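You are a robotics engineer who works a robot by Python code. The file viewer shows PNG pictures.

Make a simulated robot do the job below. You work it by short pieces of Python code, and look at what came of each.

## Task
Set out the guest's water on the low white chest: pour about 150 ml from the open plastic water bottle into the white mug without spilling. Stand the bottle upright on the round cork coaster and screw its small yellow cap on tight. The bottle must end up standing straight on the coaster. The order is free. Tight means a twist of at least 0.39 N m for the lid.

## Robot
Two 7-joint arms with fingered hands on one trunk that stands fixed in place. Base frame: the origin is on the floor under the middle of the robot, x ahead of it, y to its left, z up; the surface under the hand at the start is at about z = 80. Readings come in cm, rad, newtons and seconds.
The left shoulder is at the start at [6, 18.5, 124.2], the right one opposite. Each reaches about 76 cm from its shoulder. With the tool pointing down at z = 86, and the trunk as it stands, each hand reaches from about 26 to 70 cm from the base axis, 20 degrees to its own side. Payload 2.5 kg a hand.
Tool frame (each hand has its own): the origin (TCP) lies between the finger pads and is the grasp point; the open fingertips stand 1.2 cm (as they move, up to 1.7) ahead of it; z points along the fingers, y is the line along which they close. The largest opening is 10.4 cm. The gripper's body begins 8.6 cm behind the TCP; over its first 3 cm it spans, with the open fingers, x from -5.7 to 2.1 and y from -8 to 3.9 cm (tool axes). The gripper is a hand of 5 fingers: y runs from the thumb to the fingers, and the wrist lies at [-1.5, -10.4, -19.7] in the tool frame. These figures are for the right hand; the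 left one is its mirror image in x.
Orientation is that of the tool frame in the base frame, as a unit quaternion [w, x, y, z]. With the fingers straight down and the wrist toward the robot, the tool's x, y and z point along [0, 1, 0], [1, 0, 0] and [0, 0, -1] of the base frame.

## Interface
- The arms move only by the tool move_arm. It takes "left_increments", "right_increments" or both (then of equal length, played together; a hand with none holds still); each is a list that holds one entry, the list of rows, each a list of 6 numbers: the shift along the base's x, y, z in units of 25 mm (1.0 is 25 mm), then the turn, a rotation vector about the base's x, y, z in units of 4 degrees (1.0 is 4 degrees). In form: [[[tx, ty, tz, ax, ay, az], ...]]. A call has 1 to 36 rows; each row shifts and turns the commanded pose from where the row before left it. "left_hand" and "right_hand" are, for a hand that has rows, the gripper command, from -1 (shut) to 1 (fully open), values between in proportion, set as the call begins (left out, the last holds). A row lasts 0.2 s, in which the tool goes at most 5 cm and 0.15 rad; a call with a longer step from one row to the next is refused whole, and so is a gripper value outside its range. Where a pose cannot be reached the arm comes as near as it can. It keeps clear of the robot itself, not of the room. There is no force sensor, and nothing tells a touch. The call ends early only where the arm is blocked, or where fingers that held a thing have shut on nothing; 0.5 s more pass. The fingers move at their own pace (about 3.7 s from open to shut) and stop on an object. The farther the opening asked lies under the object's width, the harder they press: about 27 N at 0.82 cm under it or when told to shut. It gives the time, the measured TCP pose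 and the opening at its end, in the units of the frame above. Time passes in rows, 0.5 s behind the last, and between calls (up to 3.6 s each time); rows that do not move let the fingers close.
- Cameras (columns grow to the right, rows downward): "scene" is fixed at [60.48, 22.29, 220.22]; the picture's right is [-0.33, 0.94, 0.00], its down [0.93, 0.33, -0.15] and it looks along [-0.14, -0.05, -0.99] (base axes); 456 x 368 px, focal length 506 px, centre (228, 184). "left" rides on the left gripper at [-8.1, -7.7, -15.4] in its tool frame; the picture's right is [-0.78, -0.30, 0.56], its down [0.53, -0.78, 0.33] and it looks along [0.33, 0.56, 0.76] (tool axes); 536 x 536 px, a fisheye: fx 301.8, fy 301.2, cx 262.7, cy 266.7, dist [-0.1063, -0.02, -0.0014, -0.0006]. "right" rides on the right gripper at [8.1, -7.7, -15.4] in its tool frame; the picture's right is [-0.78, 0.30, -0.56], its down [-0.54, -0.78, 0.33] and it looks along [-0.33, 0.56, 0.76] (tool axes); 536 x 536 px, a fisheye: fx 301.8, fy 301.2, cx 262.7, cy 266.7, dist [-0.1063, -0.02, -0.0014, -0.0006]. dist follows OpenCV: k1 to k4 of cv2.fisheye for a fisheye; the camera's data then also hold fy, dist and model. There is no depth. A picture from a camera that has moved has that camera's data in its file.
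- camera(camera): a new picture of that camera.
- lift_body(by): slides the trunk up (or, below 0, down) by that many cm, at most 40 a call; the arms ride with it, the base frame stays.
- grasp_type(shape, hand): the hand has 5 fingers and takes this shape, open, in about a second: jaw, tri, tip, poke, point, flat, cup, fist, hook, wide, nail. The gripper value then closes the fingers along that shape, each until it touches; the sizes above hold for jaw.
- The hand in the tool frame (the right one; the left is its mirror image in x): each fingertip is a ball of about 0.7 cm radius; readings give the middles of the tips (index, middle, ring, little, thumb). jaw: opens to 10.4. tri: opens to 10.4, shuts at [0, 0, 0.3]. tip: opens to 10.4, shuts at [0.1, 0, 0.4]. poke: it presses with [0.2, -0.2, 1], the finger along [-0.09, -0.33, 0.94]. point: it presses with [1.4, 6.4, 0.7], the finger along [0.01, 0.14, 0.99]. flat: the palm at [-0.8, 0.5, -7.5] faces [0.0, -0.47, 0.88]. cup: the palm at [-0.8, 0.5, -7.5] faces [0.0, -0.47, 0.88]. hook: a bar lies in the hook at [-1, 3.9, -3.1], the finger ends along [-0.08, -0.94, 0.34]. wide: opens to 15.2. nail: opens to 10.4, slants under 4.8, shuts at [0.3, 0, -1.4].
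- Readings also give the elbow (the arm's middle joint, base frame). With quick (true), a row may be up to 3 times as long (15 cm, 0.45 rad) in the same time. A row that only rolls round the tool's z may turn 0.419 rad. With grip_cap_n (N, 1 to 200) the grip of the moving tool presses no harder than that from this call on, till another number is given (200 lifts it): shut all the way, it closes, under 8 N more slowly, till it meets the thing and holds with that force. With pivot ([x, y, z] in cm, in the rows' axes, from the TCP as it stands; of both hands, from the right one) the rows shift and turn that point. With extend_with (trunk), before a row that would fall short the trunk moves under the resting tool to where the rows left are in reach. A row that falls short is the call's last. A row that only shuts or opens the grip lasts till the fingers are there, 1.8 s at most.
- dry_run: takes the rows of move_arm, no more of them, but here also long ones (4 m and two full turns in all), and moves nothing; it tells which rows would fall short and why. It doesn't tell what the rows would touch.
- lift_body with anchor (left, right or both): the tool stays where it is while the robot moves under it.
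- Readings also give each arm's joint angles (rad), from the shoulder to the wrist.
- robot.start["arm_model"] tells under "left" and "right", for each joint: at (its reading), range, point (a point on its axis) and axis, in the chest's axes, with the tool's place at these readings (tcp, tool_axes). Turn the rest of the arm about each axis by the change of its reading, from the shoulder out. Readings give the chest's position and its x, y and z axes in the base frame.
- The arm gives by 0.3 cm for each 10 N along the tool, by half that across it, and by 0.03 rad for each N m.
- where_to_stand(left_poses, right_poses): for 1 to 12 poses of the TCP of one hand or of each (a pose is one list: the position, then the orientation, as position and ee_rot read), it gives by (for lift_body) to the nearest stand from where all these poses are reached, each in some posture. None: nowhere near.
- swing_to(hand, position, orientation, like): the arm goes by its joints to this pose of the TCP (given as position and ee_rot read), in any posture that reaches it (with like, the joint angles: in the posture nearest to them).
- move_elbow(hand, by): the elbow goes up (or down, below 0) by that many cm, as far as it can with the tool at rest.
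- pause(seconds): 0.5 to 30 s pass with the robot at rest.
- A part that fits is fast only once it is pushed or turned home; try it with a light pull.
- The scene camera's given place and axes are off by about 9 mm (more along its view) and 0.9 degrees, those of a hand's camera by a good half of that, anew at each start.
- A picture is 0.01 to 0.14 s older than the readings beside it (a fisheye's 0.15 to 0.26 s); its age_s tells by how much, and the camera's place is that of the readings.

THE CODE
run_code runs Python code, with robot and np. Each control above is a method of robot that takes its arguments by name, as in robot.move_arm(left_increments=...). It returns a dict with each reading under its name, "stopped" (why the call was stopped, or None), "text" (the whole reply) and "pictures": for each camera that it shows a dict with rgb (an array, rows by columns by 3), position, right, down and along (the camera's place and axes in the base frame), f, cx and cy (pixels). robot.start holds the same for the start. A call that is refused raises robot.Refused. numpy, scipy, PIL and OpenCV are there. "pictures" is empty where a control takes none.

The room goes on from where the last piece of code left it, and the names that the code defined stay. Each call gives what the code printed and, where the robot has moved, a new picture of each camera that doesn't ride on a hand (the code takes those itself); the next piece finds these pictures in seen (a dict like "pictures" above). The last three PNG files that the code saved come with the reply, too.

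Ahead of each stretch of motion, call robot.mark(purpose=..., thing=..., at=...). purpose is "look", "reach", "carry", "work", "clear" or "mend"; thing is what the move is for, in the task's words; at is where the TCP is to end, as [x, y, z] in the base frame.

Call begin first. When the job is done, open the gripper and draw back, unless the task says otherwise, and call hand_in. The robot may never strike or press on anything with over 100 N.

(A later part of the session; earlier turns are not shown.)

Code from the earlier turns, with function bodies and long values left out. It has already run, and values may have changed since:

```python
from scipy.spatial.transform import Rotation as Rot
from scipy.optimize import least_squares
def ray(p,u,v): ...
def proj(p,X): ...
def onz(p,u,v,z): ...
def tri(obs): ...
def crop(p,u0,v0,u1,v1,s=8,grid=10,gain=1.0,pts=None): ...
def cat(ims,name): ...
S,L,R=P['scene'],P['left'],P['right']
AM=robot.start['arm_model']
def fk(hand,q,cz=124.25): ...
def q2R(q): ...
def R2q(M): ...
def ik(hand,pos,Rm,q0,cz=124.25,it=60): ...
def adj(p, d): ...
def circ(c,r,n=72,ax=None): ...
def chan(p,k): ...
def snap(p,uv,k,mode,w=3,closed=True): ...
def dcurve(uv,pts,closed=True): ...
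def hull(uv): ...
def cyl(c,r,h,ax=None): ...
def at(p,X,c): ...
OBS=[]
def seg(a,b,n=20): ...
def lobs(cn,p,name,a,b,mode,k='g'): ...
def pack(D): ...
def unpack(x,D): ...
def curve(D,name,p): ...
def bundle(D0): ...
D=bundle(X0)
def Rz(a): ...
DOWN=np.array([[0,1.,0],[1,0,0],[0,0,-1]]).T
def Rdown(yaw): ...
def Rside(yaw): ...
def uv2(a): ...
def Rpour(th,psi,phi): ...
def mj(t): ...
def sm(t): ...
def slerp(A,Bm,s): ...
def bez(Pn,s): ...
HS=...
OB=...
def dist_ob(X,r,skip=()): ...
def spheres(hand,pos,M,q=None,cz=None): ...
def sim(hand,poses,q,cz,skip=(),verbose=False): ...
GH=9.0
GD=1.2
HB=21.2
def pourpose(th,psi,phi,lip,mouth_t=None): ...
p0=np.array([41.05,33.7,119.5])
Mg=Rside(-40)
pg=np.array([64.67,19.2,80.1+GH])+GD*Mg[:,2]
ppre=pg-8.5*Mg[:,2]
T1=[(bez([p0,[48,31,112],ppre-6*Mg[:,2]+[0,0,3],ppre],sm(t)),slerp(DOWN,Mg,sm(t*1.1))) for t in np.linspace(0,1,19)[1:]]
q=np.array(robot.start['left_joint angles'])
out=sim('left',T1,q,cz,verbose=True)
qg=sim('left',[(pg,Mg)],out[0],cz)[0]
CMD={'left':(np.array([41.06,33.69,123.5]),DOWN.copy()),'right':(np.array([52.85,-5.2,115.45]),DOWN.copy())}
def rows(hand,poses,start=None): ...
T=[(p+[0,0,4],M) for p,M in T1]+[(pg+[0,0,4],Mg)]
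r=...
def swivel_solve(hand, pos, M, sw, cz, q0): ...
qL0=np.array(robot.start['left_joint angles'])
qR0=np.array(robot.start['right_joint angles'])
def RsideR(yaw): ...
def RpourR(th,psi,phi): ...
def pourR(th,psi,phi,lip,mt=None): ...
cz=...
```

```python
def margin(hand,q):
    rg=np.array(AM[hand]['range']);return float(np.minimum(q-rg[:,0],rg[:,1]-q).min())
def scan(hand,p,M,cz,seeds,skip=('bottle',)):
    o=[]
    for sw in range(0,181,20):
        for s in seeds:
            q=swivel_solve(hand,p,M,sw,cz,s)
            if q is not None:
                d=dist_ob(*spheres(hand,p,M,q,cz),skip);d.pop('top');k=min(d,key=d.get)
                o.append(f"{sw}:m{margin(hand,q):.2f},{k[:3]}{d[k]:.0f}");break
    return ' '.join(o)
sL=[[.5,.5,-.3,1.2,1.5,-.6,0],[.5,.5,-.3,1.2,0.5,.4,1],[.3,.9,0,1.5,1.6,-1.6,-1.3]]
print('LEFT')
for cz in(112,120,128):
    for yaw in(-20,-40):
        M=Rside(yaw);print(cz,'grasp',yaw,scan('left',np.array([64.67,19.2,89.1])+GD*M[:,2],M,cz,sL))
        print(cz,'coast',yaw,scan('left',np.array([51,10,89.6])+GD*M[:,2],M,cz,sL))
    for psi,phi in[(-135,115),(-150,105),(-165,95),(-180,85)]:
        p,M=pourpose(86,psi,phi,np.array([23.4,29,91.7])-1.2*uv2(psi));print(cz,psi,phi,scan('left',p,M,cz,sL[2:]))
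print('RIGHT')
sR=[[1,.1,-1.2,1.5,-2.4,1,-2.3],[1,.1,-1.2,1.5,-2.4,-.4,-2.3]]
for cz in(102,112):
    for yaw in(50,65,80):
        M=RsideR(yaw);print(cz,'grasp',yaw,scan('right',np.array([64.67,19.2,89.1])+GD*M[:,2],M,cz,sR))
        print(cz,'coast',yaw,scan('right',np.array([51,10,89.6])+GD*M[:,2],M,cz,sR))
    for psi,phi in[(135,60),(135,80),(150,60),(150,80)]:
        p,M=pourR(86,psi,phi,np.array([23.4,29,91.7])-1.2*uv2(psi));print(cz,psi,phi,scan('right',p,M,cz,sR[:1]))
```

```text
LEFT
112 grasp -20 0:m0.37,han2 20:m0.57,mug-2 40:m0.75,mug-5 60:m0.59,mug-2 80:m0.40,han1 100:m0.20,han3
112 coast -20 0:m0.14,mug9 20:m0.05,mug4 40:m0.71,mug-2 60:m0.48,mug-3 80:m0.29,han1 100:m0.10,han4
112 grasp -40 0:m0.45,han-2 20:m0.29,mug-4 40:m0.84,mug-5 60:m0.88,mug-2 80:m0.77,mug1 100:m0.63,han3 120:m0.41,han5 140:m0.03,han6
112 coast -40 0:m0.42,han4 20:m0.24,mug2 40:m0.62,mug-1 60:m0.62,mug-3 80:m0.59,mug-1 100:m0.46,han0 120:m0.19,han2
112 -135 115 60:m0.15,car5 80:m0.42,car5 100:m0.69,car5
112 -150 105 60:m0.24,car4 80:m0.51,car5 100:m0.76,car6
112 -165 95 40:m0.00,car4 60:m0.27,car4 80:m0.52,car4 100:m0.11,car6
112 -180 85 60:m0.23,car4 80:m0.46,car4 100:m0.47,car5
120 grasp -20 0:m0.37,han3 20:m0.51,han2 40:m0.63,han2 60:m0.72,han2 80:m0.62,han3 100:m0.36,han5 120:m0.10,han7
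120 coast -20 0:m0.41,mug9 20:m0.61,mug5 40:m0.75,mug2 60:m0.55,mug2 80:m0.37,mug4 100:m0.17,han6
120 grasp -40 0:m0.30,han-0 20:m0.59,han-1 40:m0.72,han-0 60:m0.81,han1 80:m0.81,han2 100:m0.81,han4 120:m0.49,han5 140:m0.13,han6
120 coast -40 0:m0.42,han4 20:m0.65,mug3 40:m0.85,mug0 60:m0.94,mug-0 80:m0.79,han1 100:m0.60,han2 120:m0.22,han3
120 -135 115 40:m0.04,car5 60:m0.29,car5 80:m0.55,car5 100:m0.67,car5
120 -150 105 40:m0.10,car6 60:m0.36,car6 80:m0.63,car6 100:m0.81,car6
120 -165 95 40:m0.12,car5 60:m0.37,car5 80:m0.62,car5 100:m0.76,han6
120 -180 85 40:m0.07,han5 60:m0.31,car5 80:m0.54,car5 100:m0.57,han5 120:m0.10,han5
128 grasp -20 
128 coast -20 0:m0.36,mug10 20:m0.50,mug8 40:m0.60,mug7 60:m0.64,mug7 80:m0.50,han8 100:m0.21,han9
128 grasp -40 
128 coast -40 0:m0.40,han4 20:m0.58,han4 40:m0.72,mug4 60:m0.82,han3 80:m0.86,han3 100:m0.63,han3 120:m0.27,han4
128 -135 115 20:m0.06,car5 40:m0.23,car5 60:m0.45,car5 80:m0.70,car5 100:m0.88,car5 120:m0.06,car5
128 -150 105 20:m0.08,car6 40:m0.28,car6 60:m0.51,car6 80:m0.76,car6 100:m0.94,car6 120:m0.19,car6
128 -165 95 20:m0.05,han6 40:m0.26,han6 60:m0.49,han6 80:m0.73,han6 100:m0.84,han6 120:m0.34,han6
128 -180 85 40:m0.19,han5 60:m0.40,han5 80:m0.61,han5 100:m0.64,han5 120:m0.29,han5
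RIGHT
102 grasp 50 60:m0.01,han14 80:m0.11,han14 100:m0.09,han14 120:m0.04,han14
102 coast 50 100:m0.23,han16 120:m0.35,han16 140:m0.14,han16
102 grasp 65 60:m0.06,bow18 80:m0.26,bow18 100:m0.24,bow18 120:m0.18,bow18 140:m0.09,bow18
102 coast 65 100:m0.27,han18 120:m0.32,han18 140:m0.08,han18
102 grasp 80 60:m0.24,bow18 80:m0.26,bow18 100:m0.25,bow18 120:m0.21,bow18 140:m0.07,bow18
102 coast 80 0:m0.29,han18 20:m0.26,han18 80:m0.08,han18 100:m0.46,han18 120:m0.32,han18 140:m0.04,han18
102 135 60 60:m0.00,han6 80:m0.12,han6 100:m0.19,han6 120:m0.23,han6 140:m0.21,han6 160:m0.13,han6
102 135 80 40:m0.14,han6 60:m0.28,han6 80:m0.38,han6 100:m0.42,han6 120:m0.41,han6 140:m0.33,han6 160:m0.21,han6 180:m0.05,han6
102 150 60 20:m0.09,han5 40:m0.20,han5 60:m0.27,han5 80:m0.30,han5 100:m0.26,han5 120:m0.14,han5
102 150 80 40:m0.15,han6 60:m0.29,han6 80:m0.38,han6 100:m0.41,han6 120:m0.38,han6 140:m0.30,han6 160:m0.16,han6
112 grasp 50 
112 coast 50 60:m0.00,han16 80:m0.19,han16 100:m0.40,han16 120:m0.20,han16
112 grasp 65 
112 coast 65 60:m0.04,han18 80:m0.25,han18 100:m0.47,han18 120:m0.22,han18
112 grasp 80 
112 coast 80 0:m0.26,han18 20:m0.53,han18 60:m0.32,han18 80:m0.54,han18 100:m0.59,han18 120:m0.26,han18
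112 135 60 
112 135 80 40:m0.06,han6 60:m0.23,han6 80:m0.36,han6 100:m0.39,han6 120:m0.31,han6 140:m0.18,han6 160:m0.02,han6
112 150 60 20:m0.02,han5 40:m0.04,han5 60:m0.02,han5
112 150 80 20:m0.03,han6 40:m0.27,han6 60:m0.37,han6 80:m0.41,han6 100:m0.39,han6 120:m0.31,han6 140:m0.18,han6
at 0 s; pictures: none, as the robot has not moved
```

```python
PIT=np.radians(10);GH=8.8;GD=1.4
PM=Rot.from_rotvec([0,PIT,0]).as_matrix()
def Rg(yaw):return Rside(yaw)@PM
A_T=np.array([-np.cos(PIT),0,-np.sin(PIT)]);BOT_T=np.array([0,0,-GD])-GH*A_T
print(Rg(0)@A_T)
def pourL(th,psi,phi,lip):
    M=Rpour(th,psi,phi)@PM
    t=np.radians(th);dn=uv2(psi)*np.cos(t)-np.array([0,0,np.sin(t)])
    return np.array(lip)-1.1*dn-M@(BOT_T+HB*A_T),M
WL=np.array([1.5,-10.44,-19.73])
cz=124.25
Mg=Rg(-25);pg=np.array([64.67,19.2,80.1])-Mg@BOT_T;ppre=pg-8.5*uv2(-25)+[0,0,1.5]
p0=CMD['left'][0]
T1=[(bez([p0,[48,31,116],ppre-5*uv2(-25)+[0,0,5],ppre],sm(t)),slerp(DOWN,Mg,sm(t*1.05))) for t in np.linspace(0,1,19)[1:]]
for p,M in T1[5::3]+[(pg,Mg)]:print(p,scan('left',p,M,cz,sL))
print(sim('left',T1,qL0,cz))
for psi,phi in[(-150,100),(-160,92)]:
    lip=np.array([23.4,29,91.7])-1.2*uv2(psi)
    pe,Me=pourL(60,psi,phi,lip+[0,0,6])
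    T2=[(bez([pg,pg+[-1,0,12],pe+[6,-6,11],pe],t),slerp(Mg,Me,np.clip((t-.15)/.85,0,1)**1.3)) for t in np.linspace(0,1,11)[1:]]
    T2+=[pourL(th,psi,phi,lip+[0,0,6*np.clip((76-th)/16,0,1)]) for th in range(66,92,6)]
    print(psi,phi,robot.dry_run(left_increments=rows('left',T1+[(pg,Mg)]+T2))['text'])
    for p,M in T2:
        X=p+np.array([BOT_T+h*A_T for h in(1,5,10,13,17,20.5)])@M.T
        d=dist_ob(X,np.array([3.3,3.3,3.3,3.3,2.4,1.5]),['bottle']);k=min(d,key=d.get)
        print(p,'tilt %.0f'%np.degrees(np.arccos((M@A_T)[2])),k,round(d[k],1),'|',scan('left',p,M,cz,[sL[0],sL[2]]))
```

```text
[-0.  0.  1.]
[ 46.206  30.943 115.485] 20:m0.18,car11 40:m0.43,car11 60:m0.46,lam14 80:m0.46,lam16 100:m0.46,car22 120:m0.43,car22 140:m0.15,car22
[ 50.541  27.733 105.891] 0:m0.41,mug5 20:m0.41,mug7 40:m0.42,mug13 60:m0.41,car13 80:m0.41,lam13 100:m0.42,car15
[54.457 24.624 96.732] 0:m0.41,mug6 20:m0.68,mug6 40:m0.69,mug8 60:m0.61,han9 80:m0.18,han9 100:m0.27,han9 120:m0.25,han9
[57.19  22.751 91.517] 0:m0.41,han2 20:m0.30,han2 40:m0.77,han2 60:m0.70,han2 80:m0.58,han2 100:m0.44,han2 120:m0.27,han2 140:m0.02,han2
[58.216 22.21  90.157] 0:m0.41,han1 20:m0.62,han1 40:m0.82,han1 60:m0.79,han1 80:m0.62,han2 100:m0.44,han2 120:m0.25,han2 140:m0.04,han2
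[65.92  18.617 88.657] 0:m0.39,han5 20:m0.52,han4 40:m0.63,han4 60:m0.72,han5 80:m0.63,han6 100:m0.39,han7 120:m0.15,han8
(array([ 0.116, -0.114,  0.248,  1.341,  0.212,  0.004,  1.113]), np.float64(0.0), np.float64(0.07), {'mug': 3.2, 'handle': 1.3, 'carafe': 11.9, 'bowl': 7.5, 'lamp': 16.2, 'bottle': 4.6, 'top': 5.0})
-150 100 left hand would fall short: row 19 (row 19: the arm would meet the robot's body; short by 8.6 cm and 0.0 rad; another posture of the arm reaches the last pose; with extend_with the robot looks for a place from which the rows are in reach)
left fingertips at the last pose, as now bent (base frame): [[37.6, 31.0, 90.1], [39.2, 31.7, 90.2], [40.7, 32.3, 90.9], [41.7, 32.8, 93.0], [32.4, 41.2, 92.3]]
[64.936 18.92  91.94 ] tilt 0 top 1.0 | 0:m0.39,han5 20:m0.57,han4 40:m0.72,han5 60:m0.68,han6 80:m0.50,han7 100:m0.30,han8 120:m0.10,han9
[62.76  19.768 94.581] tilt 2 top 3.7 | 0:m0.41,han5 20:m0.29,mug5 40:m0.68,han5 60:m0.59,han6 80:m0.46,han8 100:m0.32,han8 120:m0.15,han8
[59.651 21.069 96.568] tilt 8 top 5.8 | 0:m0.43,mug5 20:m0.67,mug5 40:m0.50,mug6 60:m0.52,han7 80:m0.54,han7 100:m0.47,han7 120:m0.37,han7
[55.871 22.733 97.888] tilt 15 top 7.4 | 0:m0.45,mug5 20:m0.69,mug6 40:m0.86,mug7 60:m0.72,han9 80:m0.63,han9 100:m0.72,han9 120:m0.41,han9
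[51.68  24.667 98.531] tilt 23 top 8.6 | 0:m0.50,mug6 20:m0.73,mug7 40:m0.83,car8 60:m0.83,car8 80:m0.21,car8 100:m0.83,car7
[47.339 26.782 98.484] tilt 32 bowl 7.1 | 0:m0.55,car3 20:m0.80,car3 40:m0.89,car3 60:m0.89,car3 80:m0.50,car3
[43.109 28.986 97.735] tilt 40 bowl 6.1 | 0:m0.23,car-0 20:m0.47,car-0 40:m0.71,car-0 60:m0.91,car-0 80:m0.57,car-0 100:m0.12,car-0
[39.25  31.187 96.271] tilt 48 bowl 5.2 | 20:m0.19,car0 40:m0.42,car0 60:m0.65,car0 80:m0.67,car0 100:m0.32,car0
[36.024 33.295 94.082] tilt 55 bowl 4.0 | 40:m0.20,car1 60:m0.42,car1 80:m0.63,car1 100:m0.52,car1 120:m0.16,car1
[33.69  35.218 91.155] tilt 60 bowl 2.3 | 40:m0.05,car3 60:m0.27,car3 80:m0.49,car3 100:m0.69,car3 120:m0.27,car3
[34.231 35.53  90.072] tilt 66 bowl 1.5 | 40:m0.13,car3 60:m0.36,car3 80:m0.59,car3 100:m0.80,car3 120:m0.21,car3
[34.664 35.78  89.048] tilt 72 bowl 1.0 | 20:m0.00,car3 40:m0.21,car3 60:m0.44,car3 80:m0.69,car3 100:m0.89,car3 120:m0.14,car3
[34.983 35.964 88.819] tilt 78 mug 0.3 | 20:m0.06,car3 40:m0.28,car3 60:m0.52,car3 80:m0.78,car3 100:m0.91,car3
[35.185 36.081 90.122] tilt 84 mug 0.6 | 20:m0.09,car4 40:m0.32,car4 60:m0.57,car4 80:m0.78,car4 100:m0.78,car4
[35.269 36.129 91.442] tilt 90 mug 1.0 | 20:m0.12,car6 40:m0.36,car6 60:m0.63,car6 80:m0.66,car6 100:m0.40,car6 120:m0.66,car6
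-160 92 left hand would fall short: row 19 (row 19: the arm would meet the robot's body; short by 8.6 cm and 0.0 rad; another posture of the arm reaches the last pose; with extend_with the robot looks for a place from which the rows are in reach)
left fingertips at the last pose, as now bent (base frame): [[37.9, 28.2, 90.8], [39.5, 28.6, 91.0], [41.0, 29.1, 91.7], [42.0, 29.7, 93.9], [34.4, 39.3, 91.4]]
[64.964 18.862 91.939] tilt 0 top 1.0 | 0:m0.39,han5 20:m0.57,han4 40:m0.72,han5 60:m0.68,han6 80:m0.49,han7 100:m0.30,han8 120:m0.09,han9
[62.862 19.553 94.579] tilt 2 top 3.6 | 0:m0.41,han5 20:m0.62,mug5 40:m0.70,han5 60:m0.60,han6 80:m0.47,han8 100:m0.32,han8 120:m0.15,han8
[59.863 20.623 96.564] tilt 8 top 5.8 | 0:m0.43,mug5 20:m0.66,mug5 40:m0.39,mug6 60:m0.60,han7 80:m0.58,han7 100:m0.50,han7 120:m0.39,han7
[56.216 22.006 97.882] tilt 15 top 7.4 | 0:m0.45,mug5 20:m0.69,mug5 40:m0.89,mug7 60:m0.43,han8 80:m0.80,han8 100:m0.80,han8 120:m0.43,han8
[52.17  23.635 98.522] tilt 23 top 8.6 | 0:m0.50,mug5 20:m0.72,mug6 40:m0.87,mug8 60:m0.87,car9
[47.974 25.444 98.473] tilt 32 bowl 8.0 | 0:m0.59,car4 20:m0.79,car4 40:m0.93,car4 60:m0.80,car4 80:m0.29,car4
[43.877 27.367 97.721] tilt 40 bowl 6.8 | 0:m0.27,car-0 20:m0.50,car-0 40:m0.74,car-0 60:m0.80,car-0 80:m0.44,car-0
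[40.128 29.337 96.256] tilt 48 bowl 5.7 | 0:m0.01,car-1 20:m0.22,car-1 40:m0.44,car-1 60:m0.65,car-1 80:m0.56,car-1 100:m0.20,car-1
[36.976 31.288 94.065] tilt 55 bowl 4.4 | 20:m0.00,car1 40:m0.21,car1 60:m0.42,car1 80:m0.61,car1 100:m0.41,car1 120:m0.06,car1
[34.67  33.153 91.138] tilt 60 bowl 2.8 | 40:m0.06,car3 60:m0.27,car3 80:m0.47,car3 100:m0.65,car3 120:m0.33,car3
[35.258 33.367 90.054] tilt 66 bowl 2.1 | 40:m0.13,car3 60:m0.35,car3 80:m0.57,car3 100:m0.69,car3 120:m0.33,car3
[35.73  33.539 89.029] tilt 72 mug 1.2 | 20:m0.00,car2 40:m0.21,car2 60:m0.44,car2 80:m0.67,car2 100:m0.74,car2 120:m0.30,car2
[36.078 33.666 88.8  ] tilt 78 mug 0.3 | 20:m0.06,car2 40:m0.28,car2 60:m0.52,car2 80:m0.76,car2 100:m0.78,car2 120:m0.20,car2
[36.299 33.746 90.102] tilt 84 mug 0.6 | 20:m0.09,car3 40:m0.32,car3 60:m0.58,car3 80:m0.84,car3 100:m0.82,car3
[36.392 33.78  91.422] tilt 90 mug 1.0 | 20:m0.12,car4 40:m0.37,car4 60:m0.64,car4 80:m0.76,car4 100:m0.76,car4
at 0 s; pictures: scene
```

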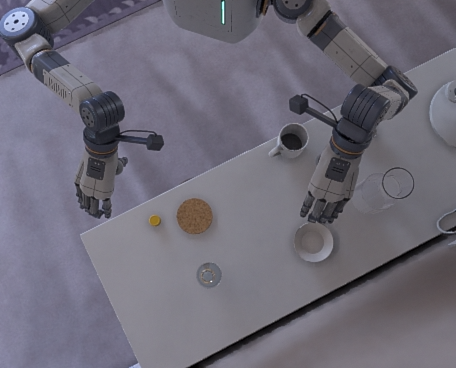

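```python
for yaw in range(-80,121,20):
    p=np.array([51,10,102.5]);print(yaw,scan('right',p,Rdown(yaw),cz,[qR0]),swivel_solve('right',p,Rdown(yaw),90,cz,qR0))
p0=CMD['right'][0];pc=np.array([55.7,0.1,81.4])
T=[(p0+(pc-p0)*s,Rdown(25*s)) for s in np.linspace(0,1,7)[1:]]
pw=np.array([53,-8,105.]);pb=np.array([51,10,102.5])
T+=[(pc+(pw-pc)*s,Rdown(25+65*s)) for s in np.linspace(0,1,7)[1:]]
T+=[(pw+(pb-pw)*s,Rdown(90)) for s in np.linspace(0,1,4)[1:]]
T+=[(pb,Rdown(y)) for y in range(80,-71,-10)]
print(len(T),robot.dry_run(right_increments=rows('right',T))['text'])
print(sim('right',T,qR0,cz,verbose=True))
```

```text
-80  None
-60  None
-40 60:m0.04,han22 80:m0.07,han22 100:m0.07,han22 120:m0.03,han22 [ 1.532 -0.324 -1.6    0.883 -2.204  1.74  -1.278]
-20 60:m0.16,han22 80:m0.25,han22 100:m0.24,han22 120:m0.19,han22 140:m0.09,han22 [ 1.534 -0.148 -1.6    1.175 -2.238  1.604 -1.467]
0 60:m0.23,han23 80:m0.39,han23 100:m0.39,han23 120:m0.33,han23 140:m0.21,han23 160:m0.06,han23 [ 1.534 -0.003 -1.599  1.349 -2.238  1.412 -1.725]
20 40:m0.12,han25 60:m0.37,han25 80:m0.51,han25 100:m0.50,han25 120:m0.43,han25 140:m0.28,han25 160:m0.03,han25 [ 1.534  0.113 -1.597  1.421 -2.162  1.188 -2.061]
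40 40:m0.12,han26 60:m0.29,han26 80:m0.43,han26 100:m0.54,han26 120:m0.50,han26 140:m0.24,han26 [ 1.534  0.183 -1.593  1.391 -1.962  0.985 -2.515]
60  None
80  None
100  None
120  None
31 right hand would fall short: row 8, 9, 10, 11, 12, 13, 14, 15, 16, 17, 18, 30, 31 (row 8: joint 7 at its end (1 is at the shoulder); short by 0.9 cm and 0.035 rad; no clear posture reaches the last pose from here; it does with the tool turned by [0.471, -0.227, 0.0] rad about the base axes; with extend_with the robot looks for a place from which the rows are in reach)
right fingertips at the last pose, as now bent (base frame): [[53.6, 4.7, 102.2], [52.0, 4.0, 102.1], [50.4, 3.5, 102.5], [48.9, 3.1, 104.4], [49.0, 15.5, 102.3]]
[ 53.325  -4.317 109.775] [ 1.554  0.473 -1.36   1.632 -2.139  1.456 -2.084] [ 30.927 -29.076 124.245]
[ 53.8    -3.433 104.1  ] [ 1.446  0.471 -1.418  1.614 -2.222  1.316 -2.114] [ 30.804 -28.994 121.449]
[54.275 -2.55  98.425] [ 1.344  0.448 -1.474  1.545 -2.299  1.165 -2.159] [ 30.599 -28.405 118.772]
[54.75  -1.667 92.75 ] [ 1.248  0.402 -1.524  1.424 -2.357  1.003 -2.222] [ 30.336 -27.227 116.201]
[55.225 -0.783 87.075] [ 1.158  0.328 -1.568  1.244 -2.381  0.826 -2.313] [ 30.007 -25.309 113.737]
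[55.7  0.1 81.4] [ 1.074  0.213 -1.609  0.978 -2.33   0.627 -2.467] [ 29.541 -22.249 111.405]
[55.25  -1.25  85.333] [ 1.17   0.339 -1.628  1.129 -2.071  0.621 -2.778] [ 30.012 -25.613 113.951]
[54.8   -2.6   89.267] [ 1.447  0.395 -1.966  1.22  -1.57   0.47  -2.982] [ 31.347 -27.186 120.338]
[54.35 -3.95 93.2 ] [ 1.315  0.493 -1.557  1.246 -1.57   0.769 -2.982] [ 29.935 -29.527 118.027]
[53.9   -5.3   97.133] [ 1.234  0.475 -1.223  1.18  -1.57   1.071 -2.982] [ 29.699 -29.195 116.686]
[ 53.45   -6.65  101.067] [ 1.247  0.405 -1.007  1.05  -1.57   1.335 -2.982] [ 30.502 -27.593 117.164]
[ 53.  -8. 105.] [ 1.333  0.317 -0.885  0.858 -1.57   1.556 -2.982] [ 31.703 -25.446 119.319]
[ 52.333  -2.    104.167] [ 1.324  0.237 -0.964  0.922 -1.57   1.461 -2.982] [ 32.104 -23.251 118.844]
[ 51.667   4.    103.333] [ 1.337  0.126 -1.05   0.904 -1.57   1.364 -2.982] [ 32.507 -20.171 118.976]
[ 51.   10.  102.5] [ 1.361 -0.022 -1.122  0.805 -1.57   1.276 -2.982] [ 32.549 -16.116 119.487]
[ 51.   10.  102.5] [ 1.378  0.087 -1.264  1.02  -1.57   1.139 -2.982] [ 32.682 -18.965 119.66 ]
[ 51.   10.  102.5] [ 1.453  0.163 -1.446  1.172 -1.57   0.99  -2.982] [ 32.811 -20.931 121.34 ]
[ 51.   10.  102.5] [ 1.576  0.19  -1.655  1.269 -1.57   0.846 -2.982] [ 32.893 -21.661 124.213]
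[ 51.   10.  102.5] [ 1.623  0.188 -1.724  1.339 -1.706  0.827 -2.776] [ 32.875 -21.615 125.36 ]
[ 51.   10.  102.5] [ 1.661  0.169 -1.771  1.392 -1.843  0.862 -2.462] [ 32.874 -21.126 126.274]
[ 51.   10.  102.5] [ 1.687  0.136 -1.802  1.419 -1.944  0.936 -2.19 ] [ 32.889 -20.225 126.941]
[ 51.   10.  102.5] [ 1.703  0.09  -1.818  1.421 -2.006  1.035 -1.965] [ 32.898 -19.    127.331]
[ 51.   10.  102.5] [ 1.711  0.035 -1.826  1.398 -2.033  1.144 -1.778] [ 32.861 -17.506 127.524]
[ 51.   10.  102.5] [ 1.712 -0.028 -1.829  1.349 -2.034  1.254 -1.622] [ 32.741 -15.809 127.548]
[ 51.   10.  102.5] [ 1.708 -0.097 -1.829  1.275 -2.018  1.359 -1.49 ] [ 32.508 -13.96  127.401]
[ 51.   10.  102.5] [ 1.698 -0.171 -1.828  1.176 -1.991  1.458 -1.379] [ 32.132 -11.996 127.086]
[ 51.   10.  102.5] [ 1.681 -0.251 -1.824  1.048 -1.963  1.549 -1.288] [ 31.576  -9.919 126.585]
[ 51.   10.  102.5] [ 1.656 -0.34  -1.817  0.883 -1.941  1.632 -1.218] [ 30.761  -7.662 125.878]
[ 51.   10.  102.5] [ 1.517 -0.381 -1.571  0.679 -2.22   1.792 -1.221] [ 30.286  -6.596 122.936]
[ 51.   10.  102.5] [ 1.518 -0.381 -1.571  0.487 -2.198  1.829 -1.151] [ 30.288  -6.596 122.982]
[ 51.   10.  102.5] [ 1.502 -0.381 -1.499  0.487 -2.237  1.947 -1.012] [ 30.275  -6.601 122.719]
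(array([ 1.502, -0.381, -1.499,  0.487, -2.237,  1.947, -1.012]), np.float64(1.278), np.float64(0.02), {'mug': 25.7, 'handle': 22.2, 'carafe': 32.2, 'bowl': 27.3, 'lamp': 54.0, 'bottle': 5.6, 'top': -0.1})
at 0 s; pictures: scene
```

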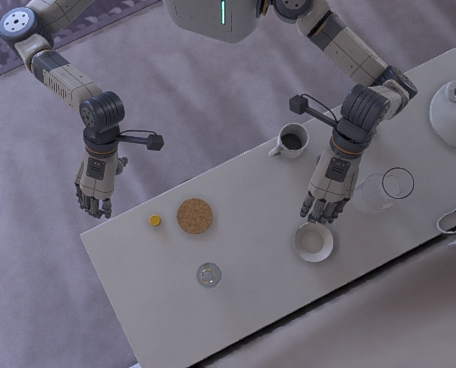

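```python
LOG=[]
def meas(r,h):return np.array(r[h+'_position']),q2R(r[h+'_ee_rot'])
def report(r,hs=('left','right')):
    print('t',r['time_s'],'stopped',r['stopped'],'chest',r['chest position'])
    for h in hs:
        p,M=meas(r,h);print(h,p,'err',p-CMD[h][0],'rot err deg',np.degrees(Rot.from_matrix(M@CMD[h][1].T).as_rotvec()),'open',r[h+'_opening'],'\n  q',r[h+'_joint angles'],'elbow',r[h+'_elbow'],'\n  tips',r[h+'_fingertips'])
def go(left=None,right=None,quiet=False,**kw):
    a={}
    if left is not None:a['left_increments']=rows('left',left)
    if right is not None:a['right_increments']=rows('right',right)
    r=robot.move_arm(**a,**kw)
    for h,T in(('left',left),('right',right)):
        if T is not None:CMD[h]=(np.array(T[-1][0],float),T[-1][1].copy())
    LOG.append(r)
    if not quiet or r['stopped']:report(r,[h for h,T in(('left',left),('right',right)) if T is not None])
    return r
def pic(c,save=None,s=2,gain=1.3):
    p=robot.camera(camera=c)['pictures'][c]
    if save:crop(p,0,0,p['rgb'].shape[1],p['rgb'].shape[0],s,grid=50,gain=gain).save(save)
    return p
def line(hand,p,M,n,f=sm):
    p0,M0=CMD[hand];return [(p0+(np.array(p)-p0)*f(t),slerp(M0,M,f(t))) for t in np.linspace(0,1,n+1)[1:]]
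robot.mark(purpose='reach',thing='small yellow cap',at=[55.7,0.2,81.5])
r=robot.grasp_type(shape='tri',hand='right');print(r['right_fingertips'])
r=go(right=line('right',[55.6,0.3,86.0],Rdown(20),11),right_hand=-0.08)
print(r['text']);print(r['pictures'].keys())
R1=pic('right','right.png')
```

```text
[[0.92, 5.68, 0.34], [-0.91, 5.87, 0.42], [-2.55, -0.71, -5.3], [-3.67, -0.8, -5.64], [-0.03, -5.87, 0.24]]
t 3.5 stopped None chest [0.01, -0.09, 124.29]
right [55.51  0.23 86.07] err [-0.09 -0.07  0.07] rot err deg [-0.254  0.038  0.044] open 4.76 
  q [1.159, 0.269, -1.602, 1.169, -2.384, 0.805, -2.283] elbow [30.31, -23.6, 113.43] 
  tips [[1.0, 3.1, 0.37], [-0.95, 3.12, 0.33], [-2.49, -0.74, -5.55], [-3.72, -0.78, -6.24], [0.03, -3.22, 0.25]]
time_s: 3.5
left_position: [41.05, 33.7, 123.5]
left_ee_rot: [-0.001, 0.707, 0.707, 0.001]
left_opening: 10.38
left_shape: jaw
left_fingertips: [[-0.64, 5.73, 0.25], [1.22, 5.88, 0.43], [2.84, 6.0, -0.01], [4.25, 5.61, -2.0], [0.02, -5.93, 0.19]]
left_joint angles: [1.215, 1.147, -0.298, 1.84, 1.29, -1.951, 0.398]
left_elbow: [17.94, 42.97, 122.09]
right_position: [55.51, 0.23, 86.07]
right_ee_rot: [0.001, 0.573, 0.819, -0.002]
right_opening: 4.76
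right_shape: tri
right_fingertips: [[1.0, 3.1, 0.37], [-0.95, 3.12, 0.33], [-2.49, -0.74, -5.55], [-3.72, -0.78, -6.24], [0.03, -3.22, 0.25]]
right_joint angles: [1.159, 0.269, -1.602, 1.169, -2.384, 0.805, -2.283]
right_elbow: [30.31, -23.6, 113.43]
right joints allow a turn about the tool's z of: [1.222, -0.349]
trunk travel left (down, up): [-63.7, 30.3]
chest position: [0.01, -0.09, 124.29]
chest axes: [[1.0, 0.0, 0.0], [0.0, 1.0, 0.0], [0.0, 0.0, 1.0]]
dict_keys([])
at 4 s; pictures: scene, right.png
```

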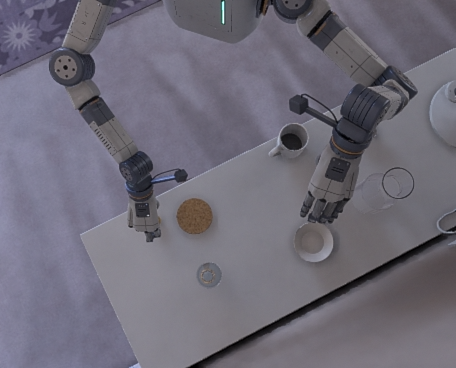

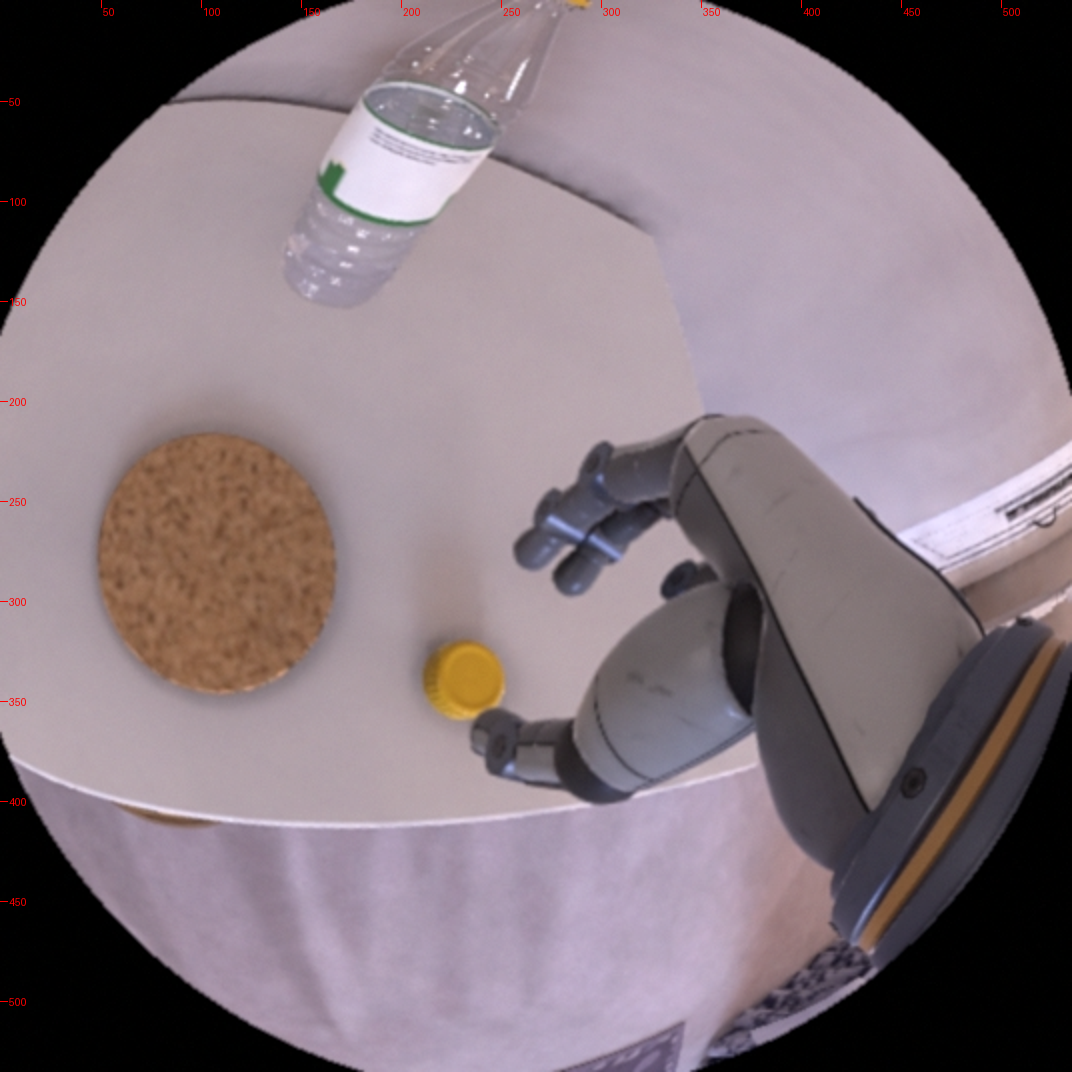

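```python
R1a=adj(R1,D['right']);r1=LOG[-1]
def tipsW(r,h):
    p,M=meas(r,h);return p+np.array(r[h+'_fingertips'])@M.T
def sph(p,c,r,n=24):return proj(p,circ(c,r,n,np.array(c)-p['position']))
tw=tipsW(r1,'right')
pts=np.vstack([curve(D,n,R1a)[0] for n in('coaster','cap','water','front','back','side')]+[sph(R1a,t,.7) for t in tw[[0,1,4]]])
crop(R1,195,240,325,390,7,gain=1.5,pts=pts).save('a.png')
crop(R1,125,0,305,165,6,gain=1.3,pts=pts).save('b.png')
crop(R1,0,0,400,430,3,grid=50,gain=1.3,pts=pts).save('c.png')
```

```text
at 4 s; pictures: a.png, b.png, c.png
```

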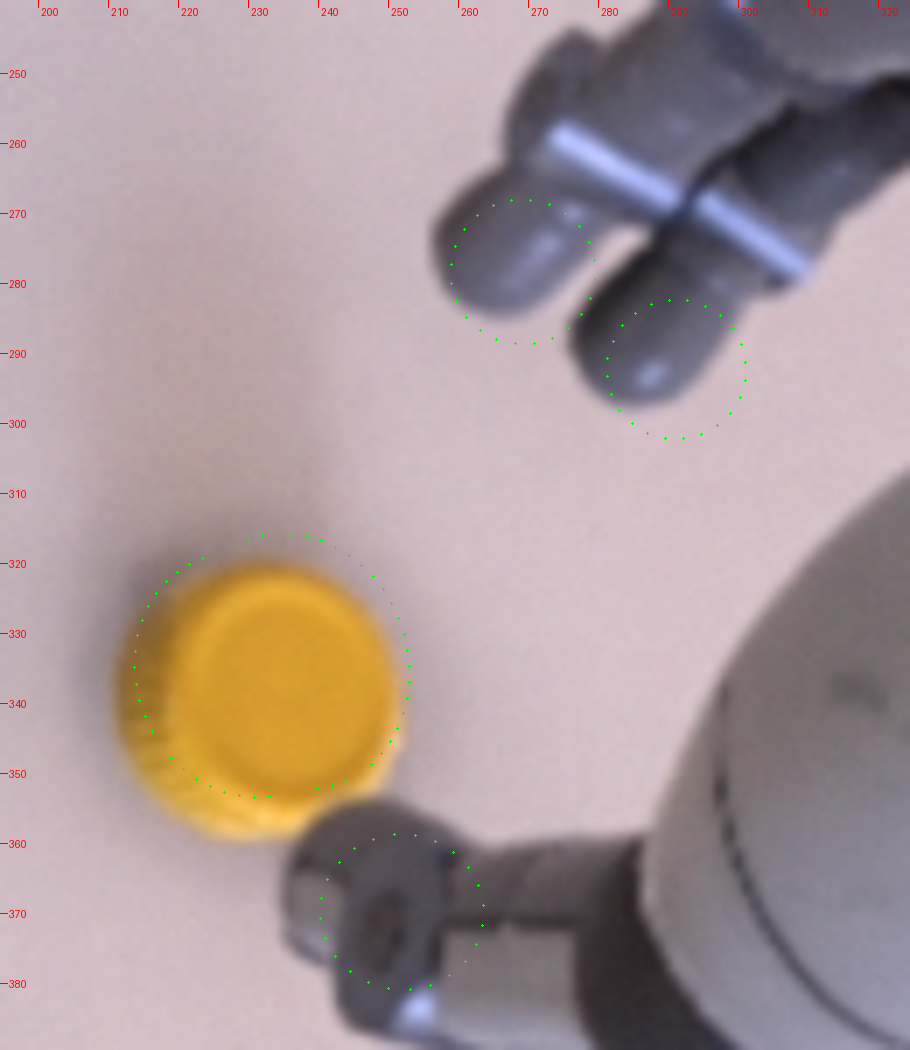

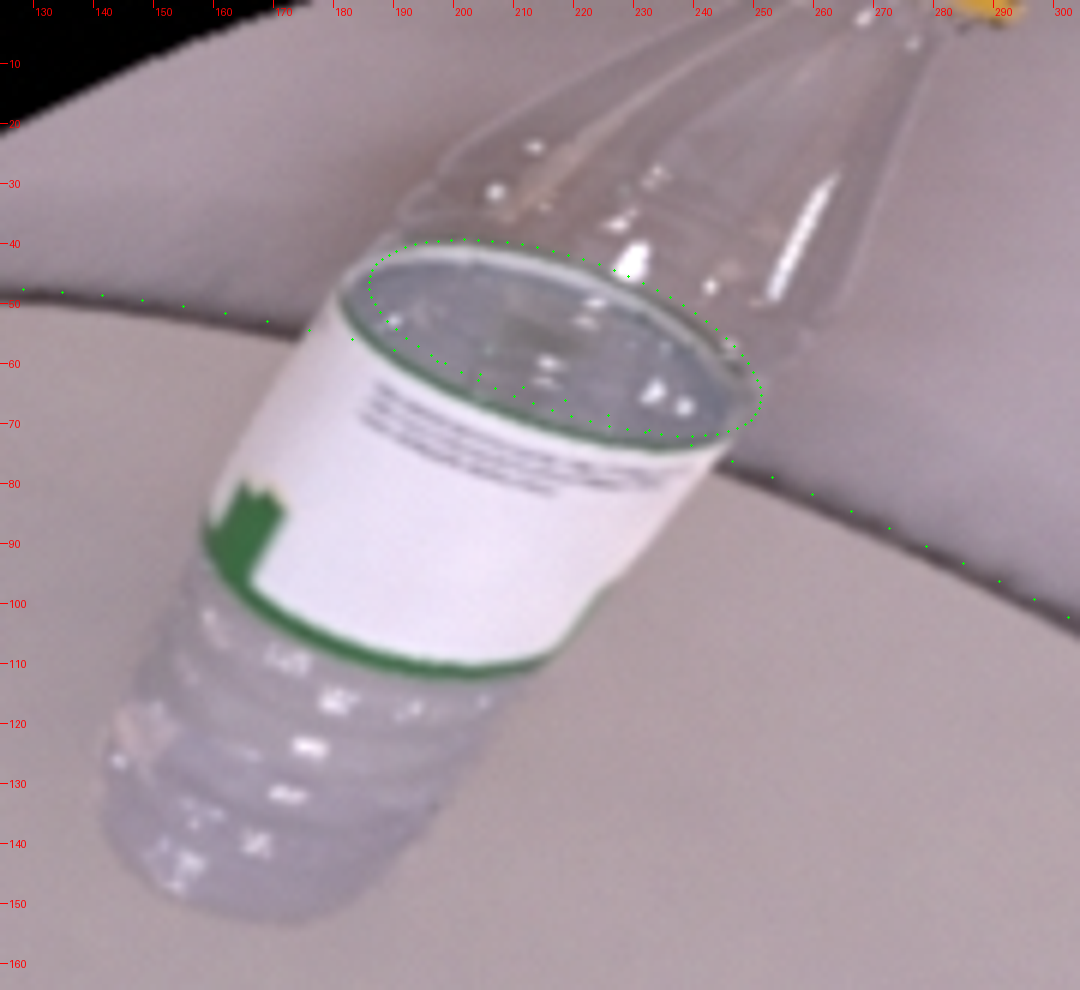

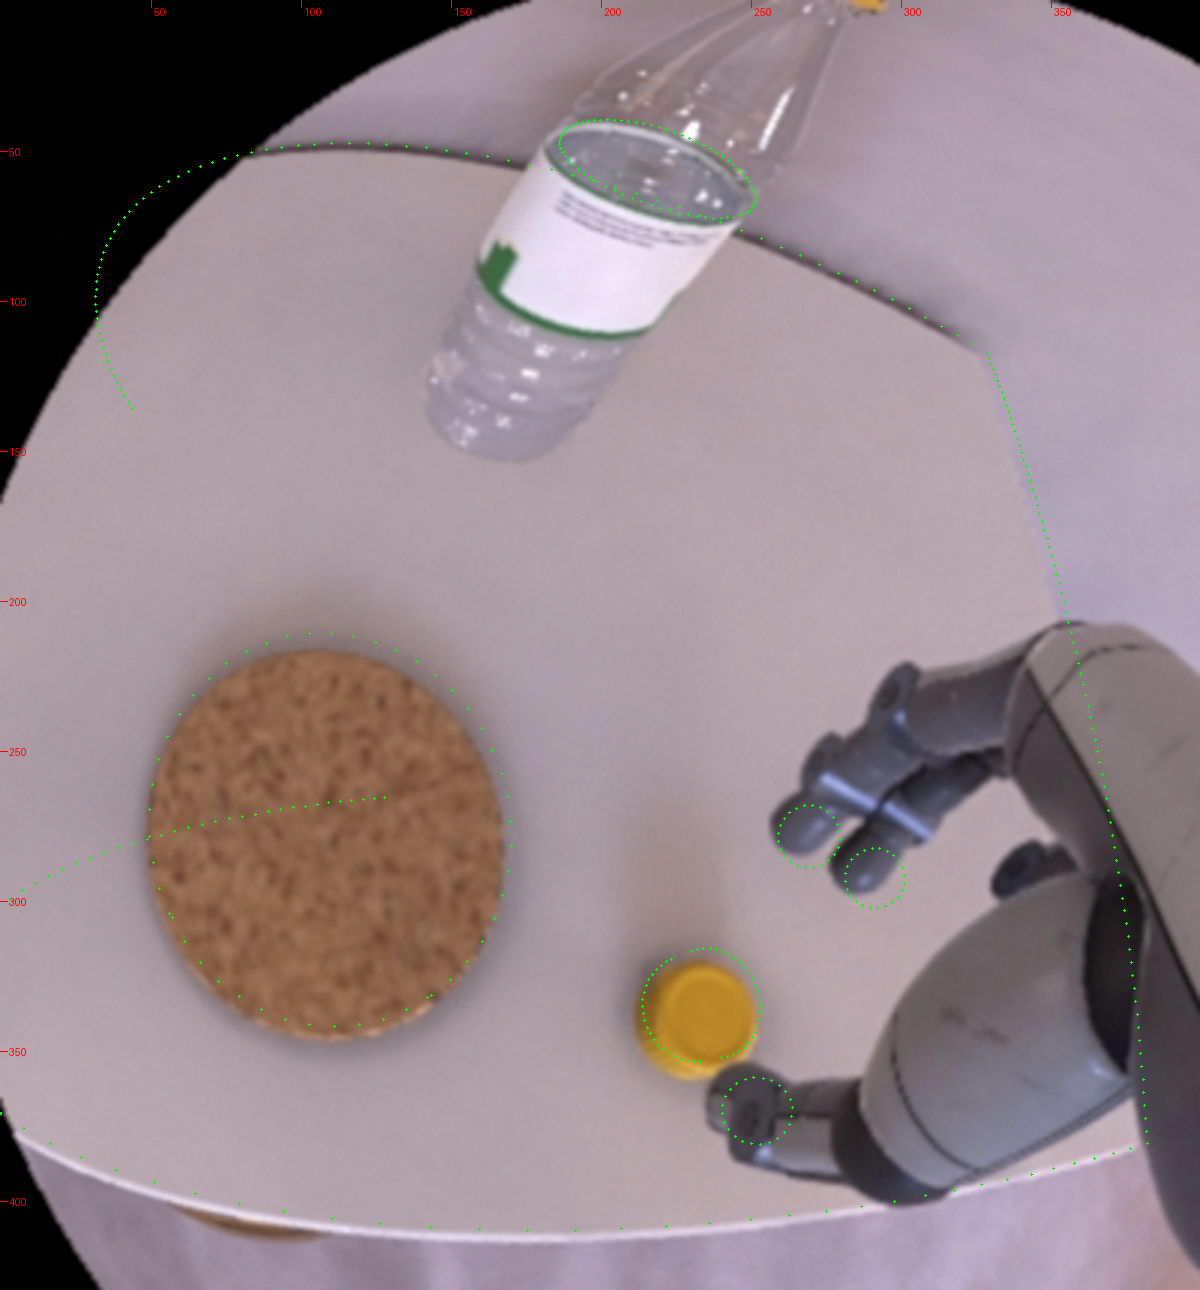

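```python
def keep(pts,f):return np.array([p for p in pts if f(*p)])
def resample(uv,n,closed=True):
    if closed:uv=np.vstack([uv,uv[:1]])
    s=np.r_[0,np.cumsum(np.linalg.norm(np.diff(uv,axis=0),axis=1))];t=np.linspace(0,s[-1],n,endpoint=not closed)
    return np.stack([np.interp(t,s,uv[:,0]),np.interp(t,s,uv[:,1])],1)
OBS.append(('right',R1,'coaster',snap(R1,resample(curve(D,'coaster',R1a)[0],48)+[-1.5,5],'b','up',4)))
OBS.append(('right',R1,'cap',keep(snap(R1,resample(curve(D,'cap',R1a)[0],36)+[-1.5,5],'b','up',3),lambda u,v:not(u>234 and v>350))))
def lobs2(cn,p,name,a,b,mode,k='g',w=2.5):
    pa=adj(p,D[cn]);z=D['zt'][0]
    OBS.append((cn,p,name,snap(p,proj(pa,seg(onz(pa,*a,z),onz(pa,*b,z))),k,mode,w,False)))
lobs2('right',R1,'front',(280,409),(12,381.5),'bright');lobs2('right',R1,'back',(320,115),(248,79.5),'abs');lobs2('right',R1,'back',(170,56),(92,52),'abs');lobs2('right',R1,'side',(328,124),(350,200),'abs','rb')
# label edges (near halves) as circles round the bottle's axis
OBS.append(('right',R1,'labtop',snap(R1,resample(np.array([[182,52],[187,57],[200,64.5],[215,70],[230,73.5],[242,73.5]],float),16,False),'g','dark',2,False)))
OBS.append(('right',R1,'labbot',snap(R1,resample(np.array([[166,99],[175,105],[187,109.5],[200,111.5],[212,110]],float),14,False),'g','dark',2,False)))
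OBS.append(('right',R,'labbot',snap(R,resample(np.array([[65,227],[70,228.7],[76,229],[82,227],[87,223]],float),10,False),'g','dark',1.5,False)))
OBS.append(('left',L,'labbot',snap(L,resample(np.array([[376,227],[380,230],[386,231]],float),6,False),'g','dark',1.5,False)))
TIPS=[('right',R1,tw[0],(266,275.3)),('right',R1,tw[1],(285.7,288.3))]
PTS=[('scene',S,'mouth',(207.3,275.5)),('left',L,'mouth',(365.3,173.8)),('right',R,'mouth',(79.5,155.8))]
def capshape(c,r,h,ax=None):
    a=np.array([0,0,1.]) if ax is None else np.array(ax)/np.linalg.norm(ax);c=np.array(c)
    return np.vstack([circ(c,r-.17,48,ax),circ(c-.05*a,r-.06,48,ax),circ(c-.17*a,r,48,ax),circ(c-h*a,r,48,ax)])
def curve(D,name,p):
    z=D['zt'][0]
    if name=='coaster':
        v=D[name];return hull(proj(p,cyl([v[0],v[1],z+v[3]],v[2],v[3]))),True
    if name=='cap':
        v=D[name];return hull(proj(p,capshape([v[0],v[1],z+v[3]],v[2],v[3]))),True
    if name in('front','side','back'):
        c=D['corner'];o=np.array([c[0],c[1],z]);u=np.array([np.cos(c[2]),np.sin(c[2]),0]);w=np.array([u[1],-u[0],0])
        a,b={'front':(o,o+100*u),'side':(o,o+c[3]*w),'back':(o+c[3]*w,o+c[3]*w+100*u)}[name]
        X=seg(a,b,80);V=X-p['position'];X=X[V@p['along']/np.linalg.norm(V,axis=1)>0.3]
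        return proj(p,X),False
    if name in('labtop','labbot'):
        v=D['label'];return proj(p,circ([*D['water'][:2],v[0] if name=='labtop' else v[1]],v[2])),True
    v=D[name];return proj(p,circ(v[:3],v[3])),True
PICS={}
def pid(p):return PICS.setdefault(id(p),(f'p{len(PICS)}',p))[0]
def cal(cn,p,Dd=None):
    Dd=Dd or D;k=PICS.get(id(p),('none',))[0]
    return adj(p,np.array(Dd[cn])+(np.array(Dd[k]) if k in Dd else 0))
def bundle(D0):
    D0=dict(D0)
    for cn,p,_,_ in OBS:
        if cn!='scene':D0.setdefault(pid(p),np.zeros(6))
    def res(x):
        D=unpack(x,D0);r=[];C={}
        for cn,p,name,pts in OBS:
            if id(p) not in C:C[id(p)]=cal(cn,p,D)
            uv,cl=curve(D,name,C[id(p)]);r.append(dcurve(uv,pts,cl)/((1.5 if name=='water' else 0.7) if cl else 1.5))
        for cn,p,X,uv in TIPS:r.append((proj(adj(p,D[cn]),X)[0]-uv)/1.2)
        for cn,p,n,uv in PTS:r.append((proj(cal(cn,p,D),[*D['water'][:2],D['mouth'][0]])[0]-uv)/0.4)
        for cn,s,a in[('scene',0.6,0.009),('left',0.3,0.006),('right',0.3,0.006)]:
            r.append(D[cn]/np.array([s,s,s*1.5,a,a,a]))
        for k in D:
            if k[0]=='p' and k[1:].isdigit():r.append(D[k]/np.array([.04]*3+[.0015]*3))
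        r.append([(D['coaster'][3]-0.5)/0.2])
        return np.concatenate(r)
    s=least_squares(res,pack(D0),loss='soft_l1',f_scale=1.5,max_nfev=20,x_scale='jac')
    sd=np.sqrt(np.diag(np.linalg.pinv(s.jac.T@s.jac)))
    D=unpack(s.x,D0);SD=unpack(sd,D0)
    for k in D:print(k,D[k],'+-',SD[k])
    o=[]
    for cn,p,name,pts in OBS:
        uv,cl=curve(D,name,cal(cn,p,D));o.append(f"{cn[0]}:{name}:{np.sqrt(np.mean(dcurve(uv,pts,cl)**2)):.2f}")
    print(' '.join(o));print([proj(adj(p,D[cn]),X)[0]-uv for cn,p,X,uv in TIPS])
    return D
D['label']=np.array([91,86.3,3.2]);D['mouth']=np.array([101.3])
D=bundle(D)
R1a=cal('right',R1)
pts=np.vstack([curve(D,n,R1a)[0] for n in('coaster','cap','water','labbot')]+[sph(R1a,t,.65) for t in tw[[0,1,4]]])
crop(R1,195,240,325,390,7,gain=1.5,pts=pts).save('a.png')
crop(R1,125,0,305,165,6,gain=1.3,pts=pts).save('b.png')
```

```text
zt [79.583] +- [0.297]
coaster [51.021  9.538  5.024  0.583] +- [0.204 0.106 0.025 0.105]
cap [55.664 -0.43   1.462  1.497] +- [0.209 0.113 0.02  0.098]
mug [23.187 28.692 89.236  3.816] +- [0.256 0.194 0.666 0.044]
carafe [ 30.602  54.117 104.995   3.613] +- [0.295 0.235 0.338 0.025]
water [64.652 18.776 90.876  3.147] +- [0.235 0.114 0.303 0.034]
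corner [ 65.935 -19.237   2.359  45.304] +- [0.268 0.166 0.005 0.178]
scene [-0.079 -0.185 -0.535  0.006  0.005  0.018] +- [0.415 0.433 0.424 0.003 0.003 0.005]
left [ 0.359 -0.075 -0.411  0.001 -0.    -0.008] +- [0.225 0.189 0.273 0.004 0.003 0.004]
right [ 0.225  0.108  0.23  -0.004 -0.009  0.002] +- [0.087 0.092 0.306 0.003 0.002 0.004]
label [90.969 86.28   3.258] +- [0.26  0.269 0.069]
mouth [101.089] +- [0.283]
p0 [ 0.005 -0.001 -0.003  0.    -0.    -0.   ] +- [0.04  0.04  0.04  0.001 0.001 0.002]
p1 [-0.006  0.019 -0.01  -0.002 -0.001 -0.002] +- [0.039 0.042 0.04  0.002 0.001 0.002]
p2 [ 0.008 -0.021  0.014  0.001  0.001  0.002] +- [0.039 0.042 0.041 0.002 0.001 0.002]
s:coaster:0.18 l:coaster:0.17 r:coaster:0.21 s:cap:0.17 l:cap:0.24 r:cap:0.32 s:mug:0.28 l:mug:0.30 s:carafe:0.19 l:carafe:0.25 s:water:0.26 l:water:0.76 r:water:0.48 s:front:0.28 r:front:0.57 l:front:0.35 s:side:0.18 r:side:0.73 l:side:0.16 s:back:0.10 r:back:0.15 l:back:0.17 r:coaster:0.54 r:cap:0.39 r:front:2.12 r:back:0.34 r:back:0.18 r:side:0.74 r:labtop:0.27 r:labbot:0.13 r:labbot:0.29 l:labbot:0.67
[array([-1.207, -0.47 ]), array([1.379, 0.733])]
at 4 s; pictures: a.png, b.png
```

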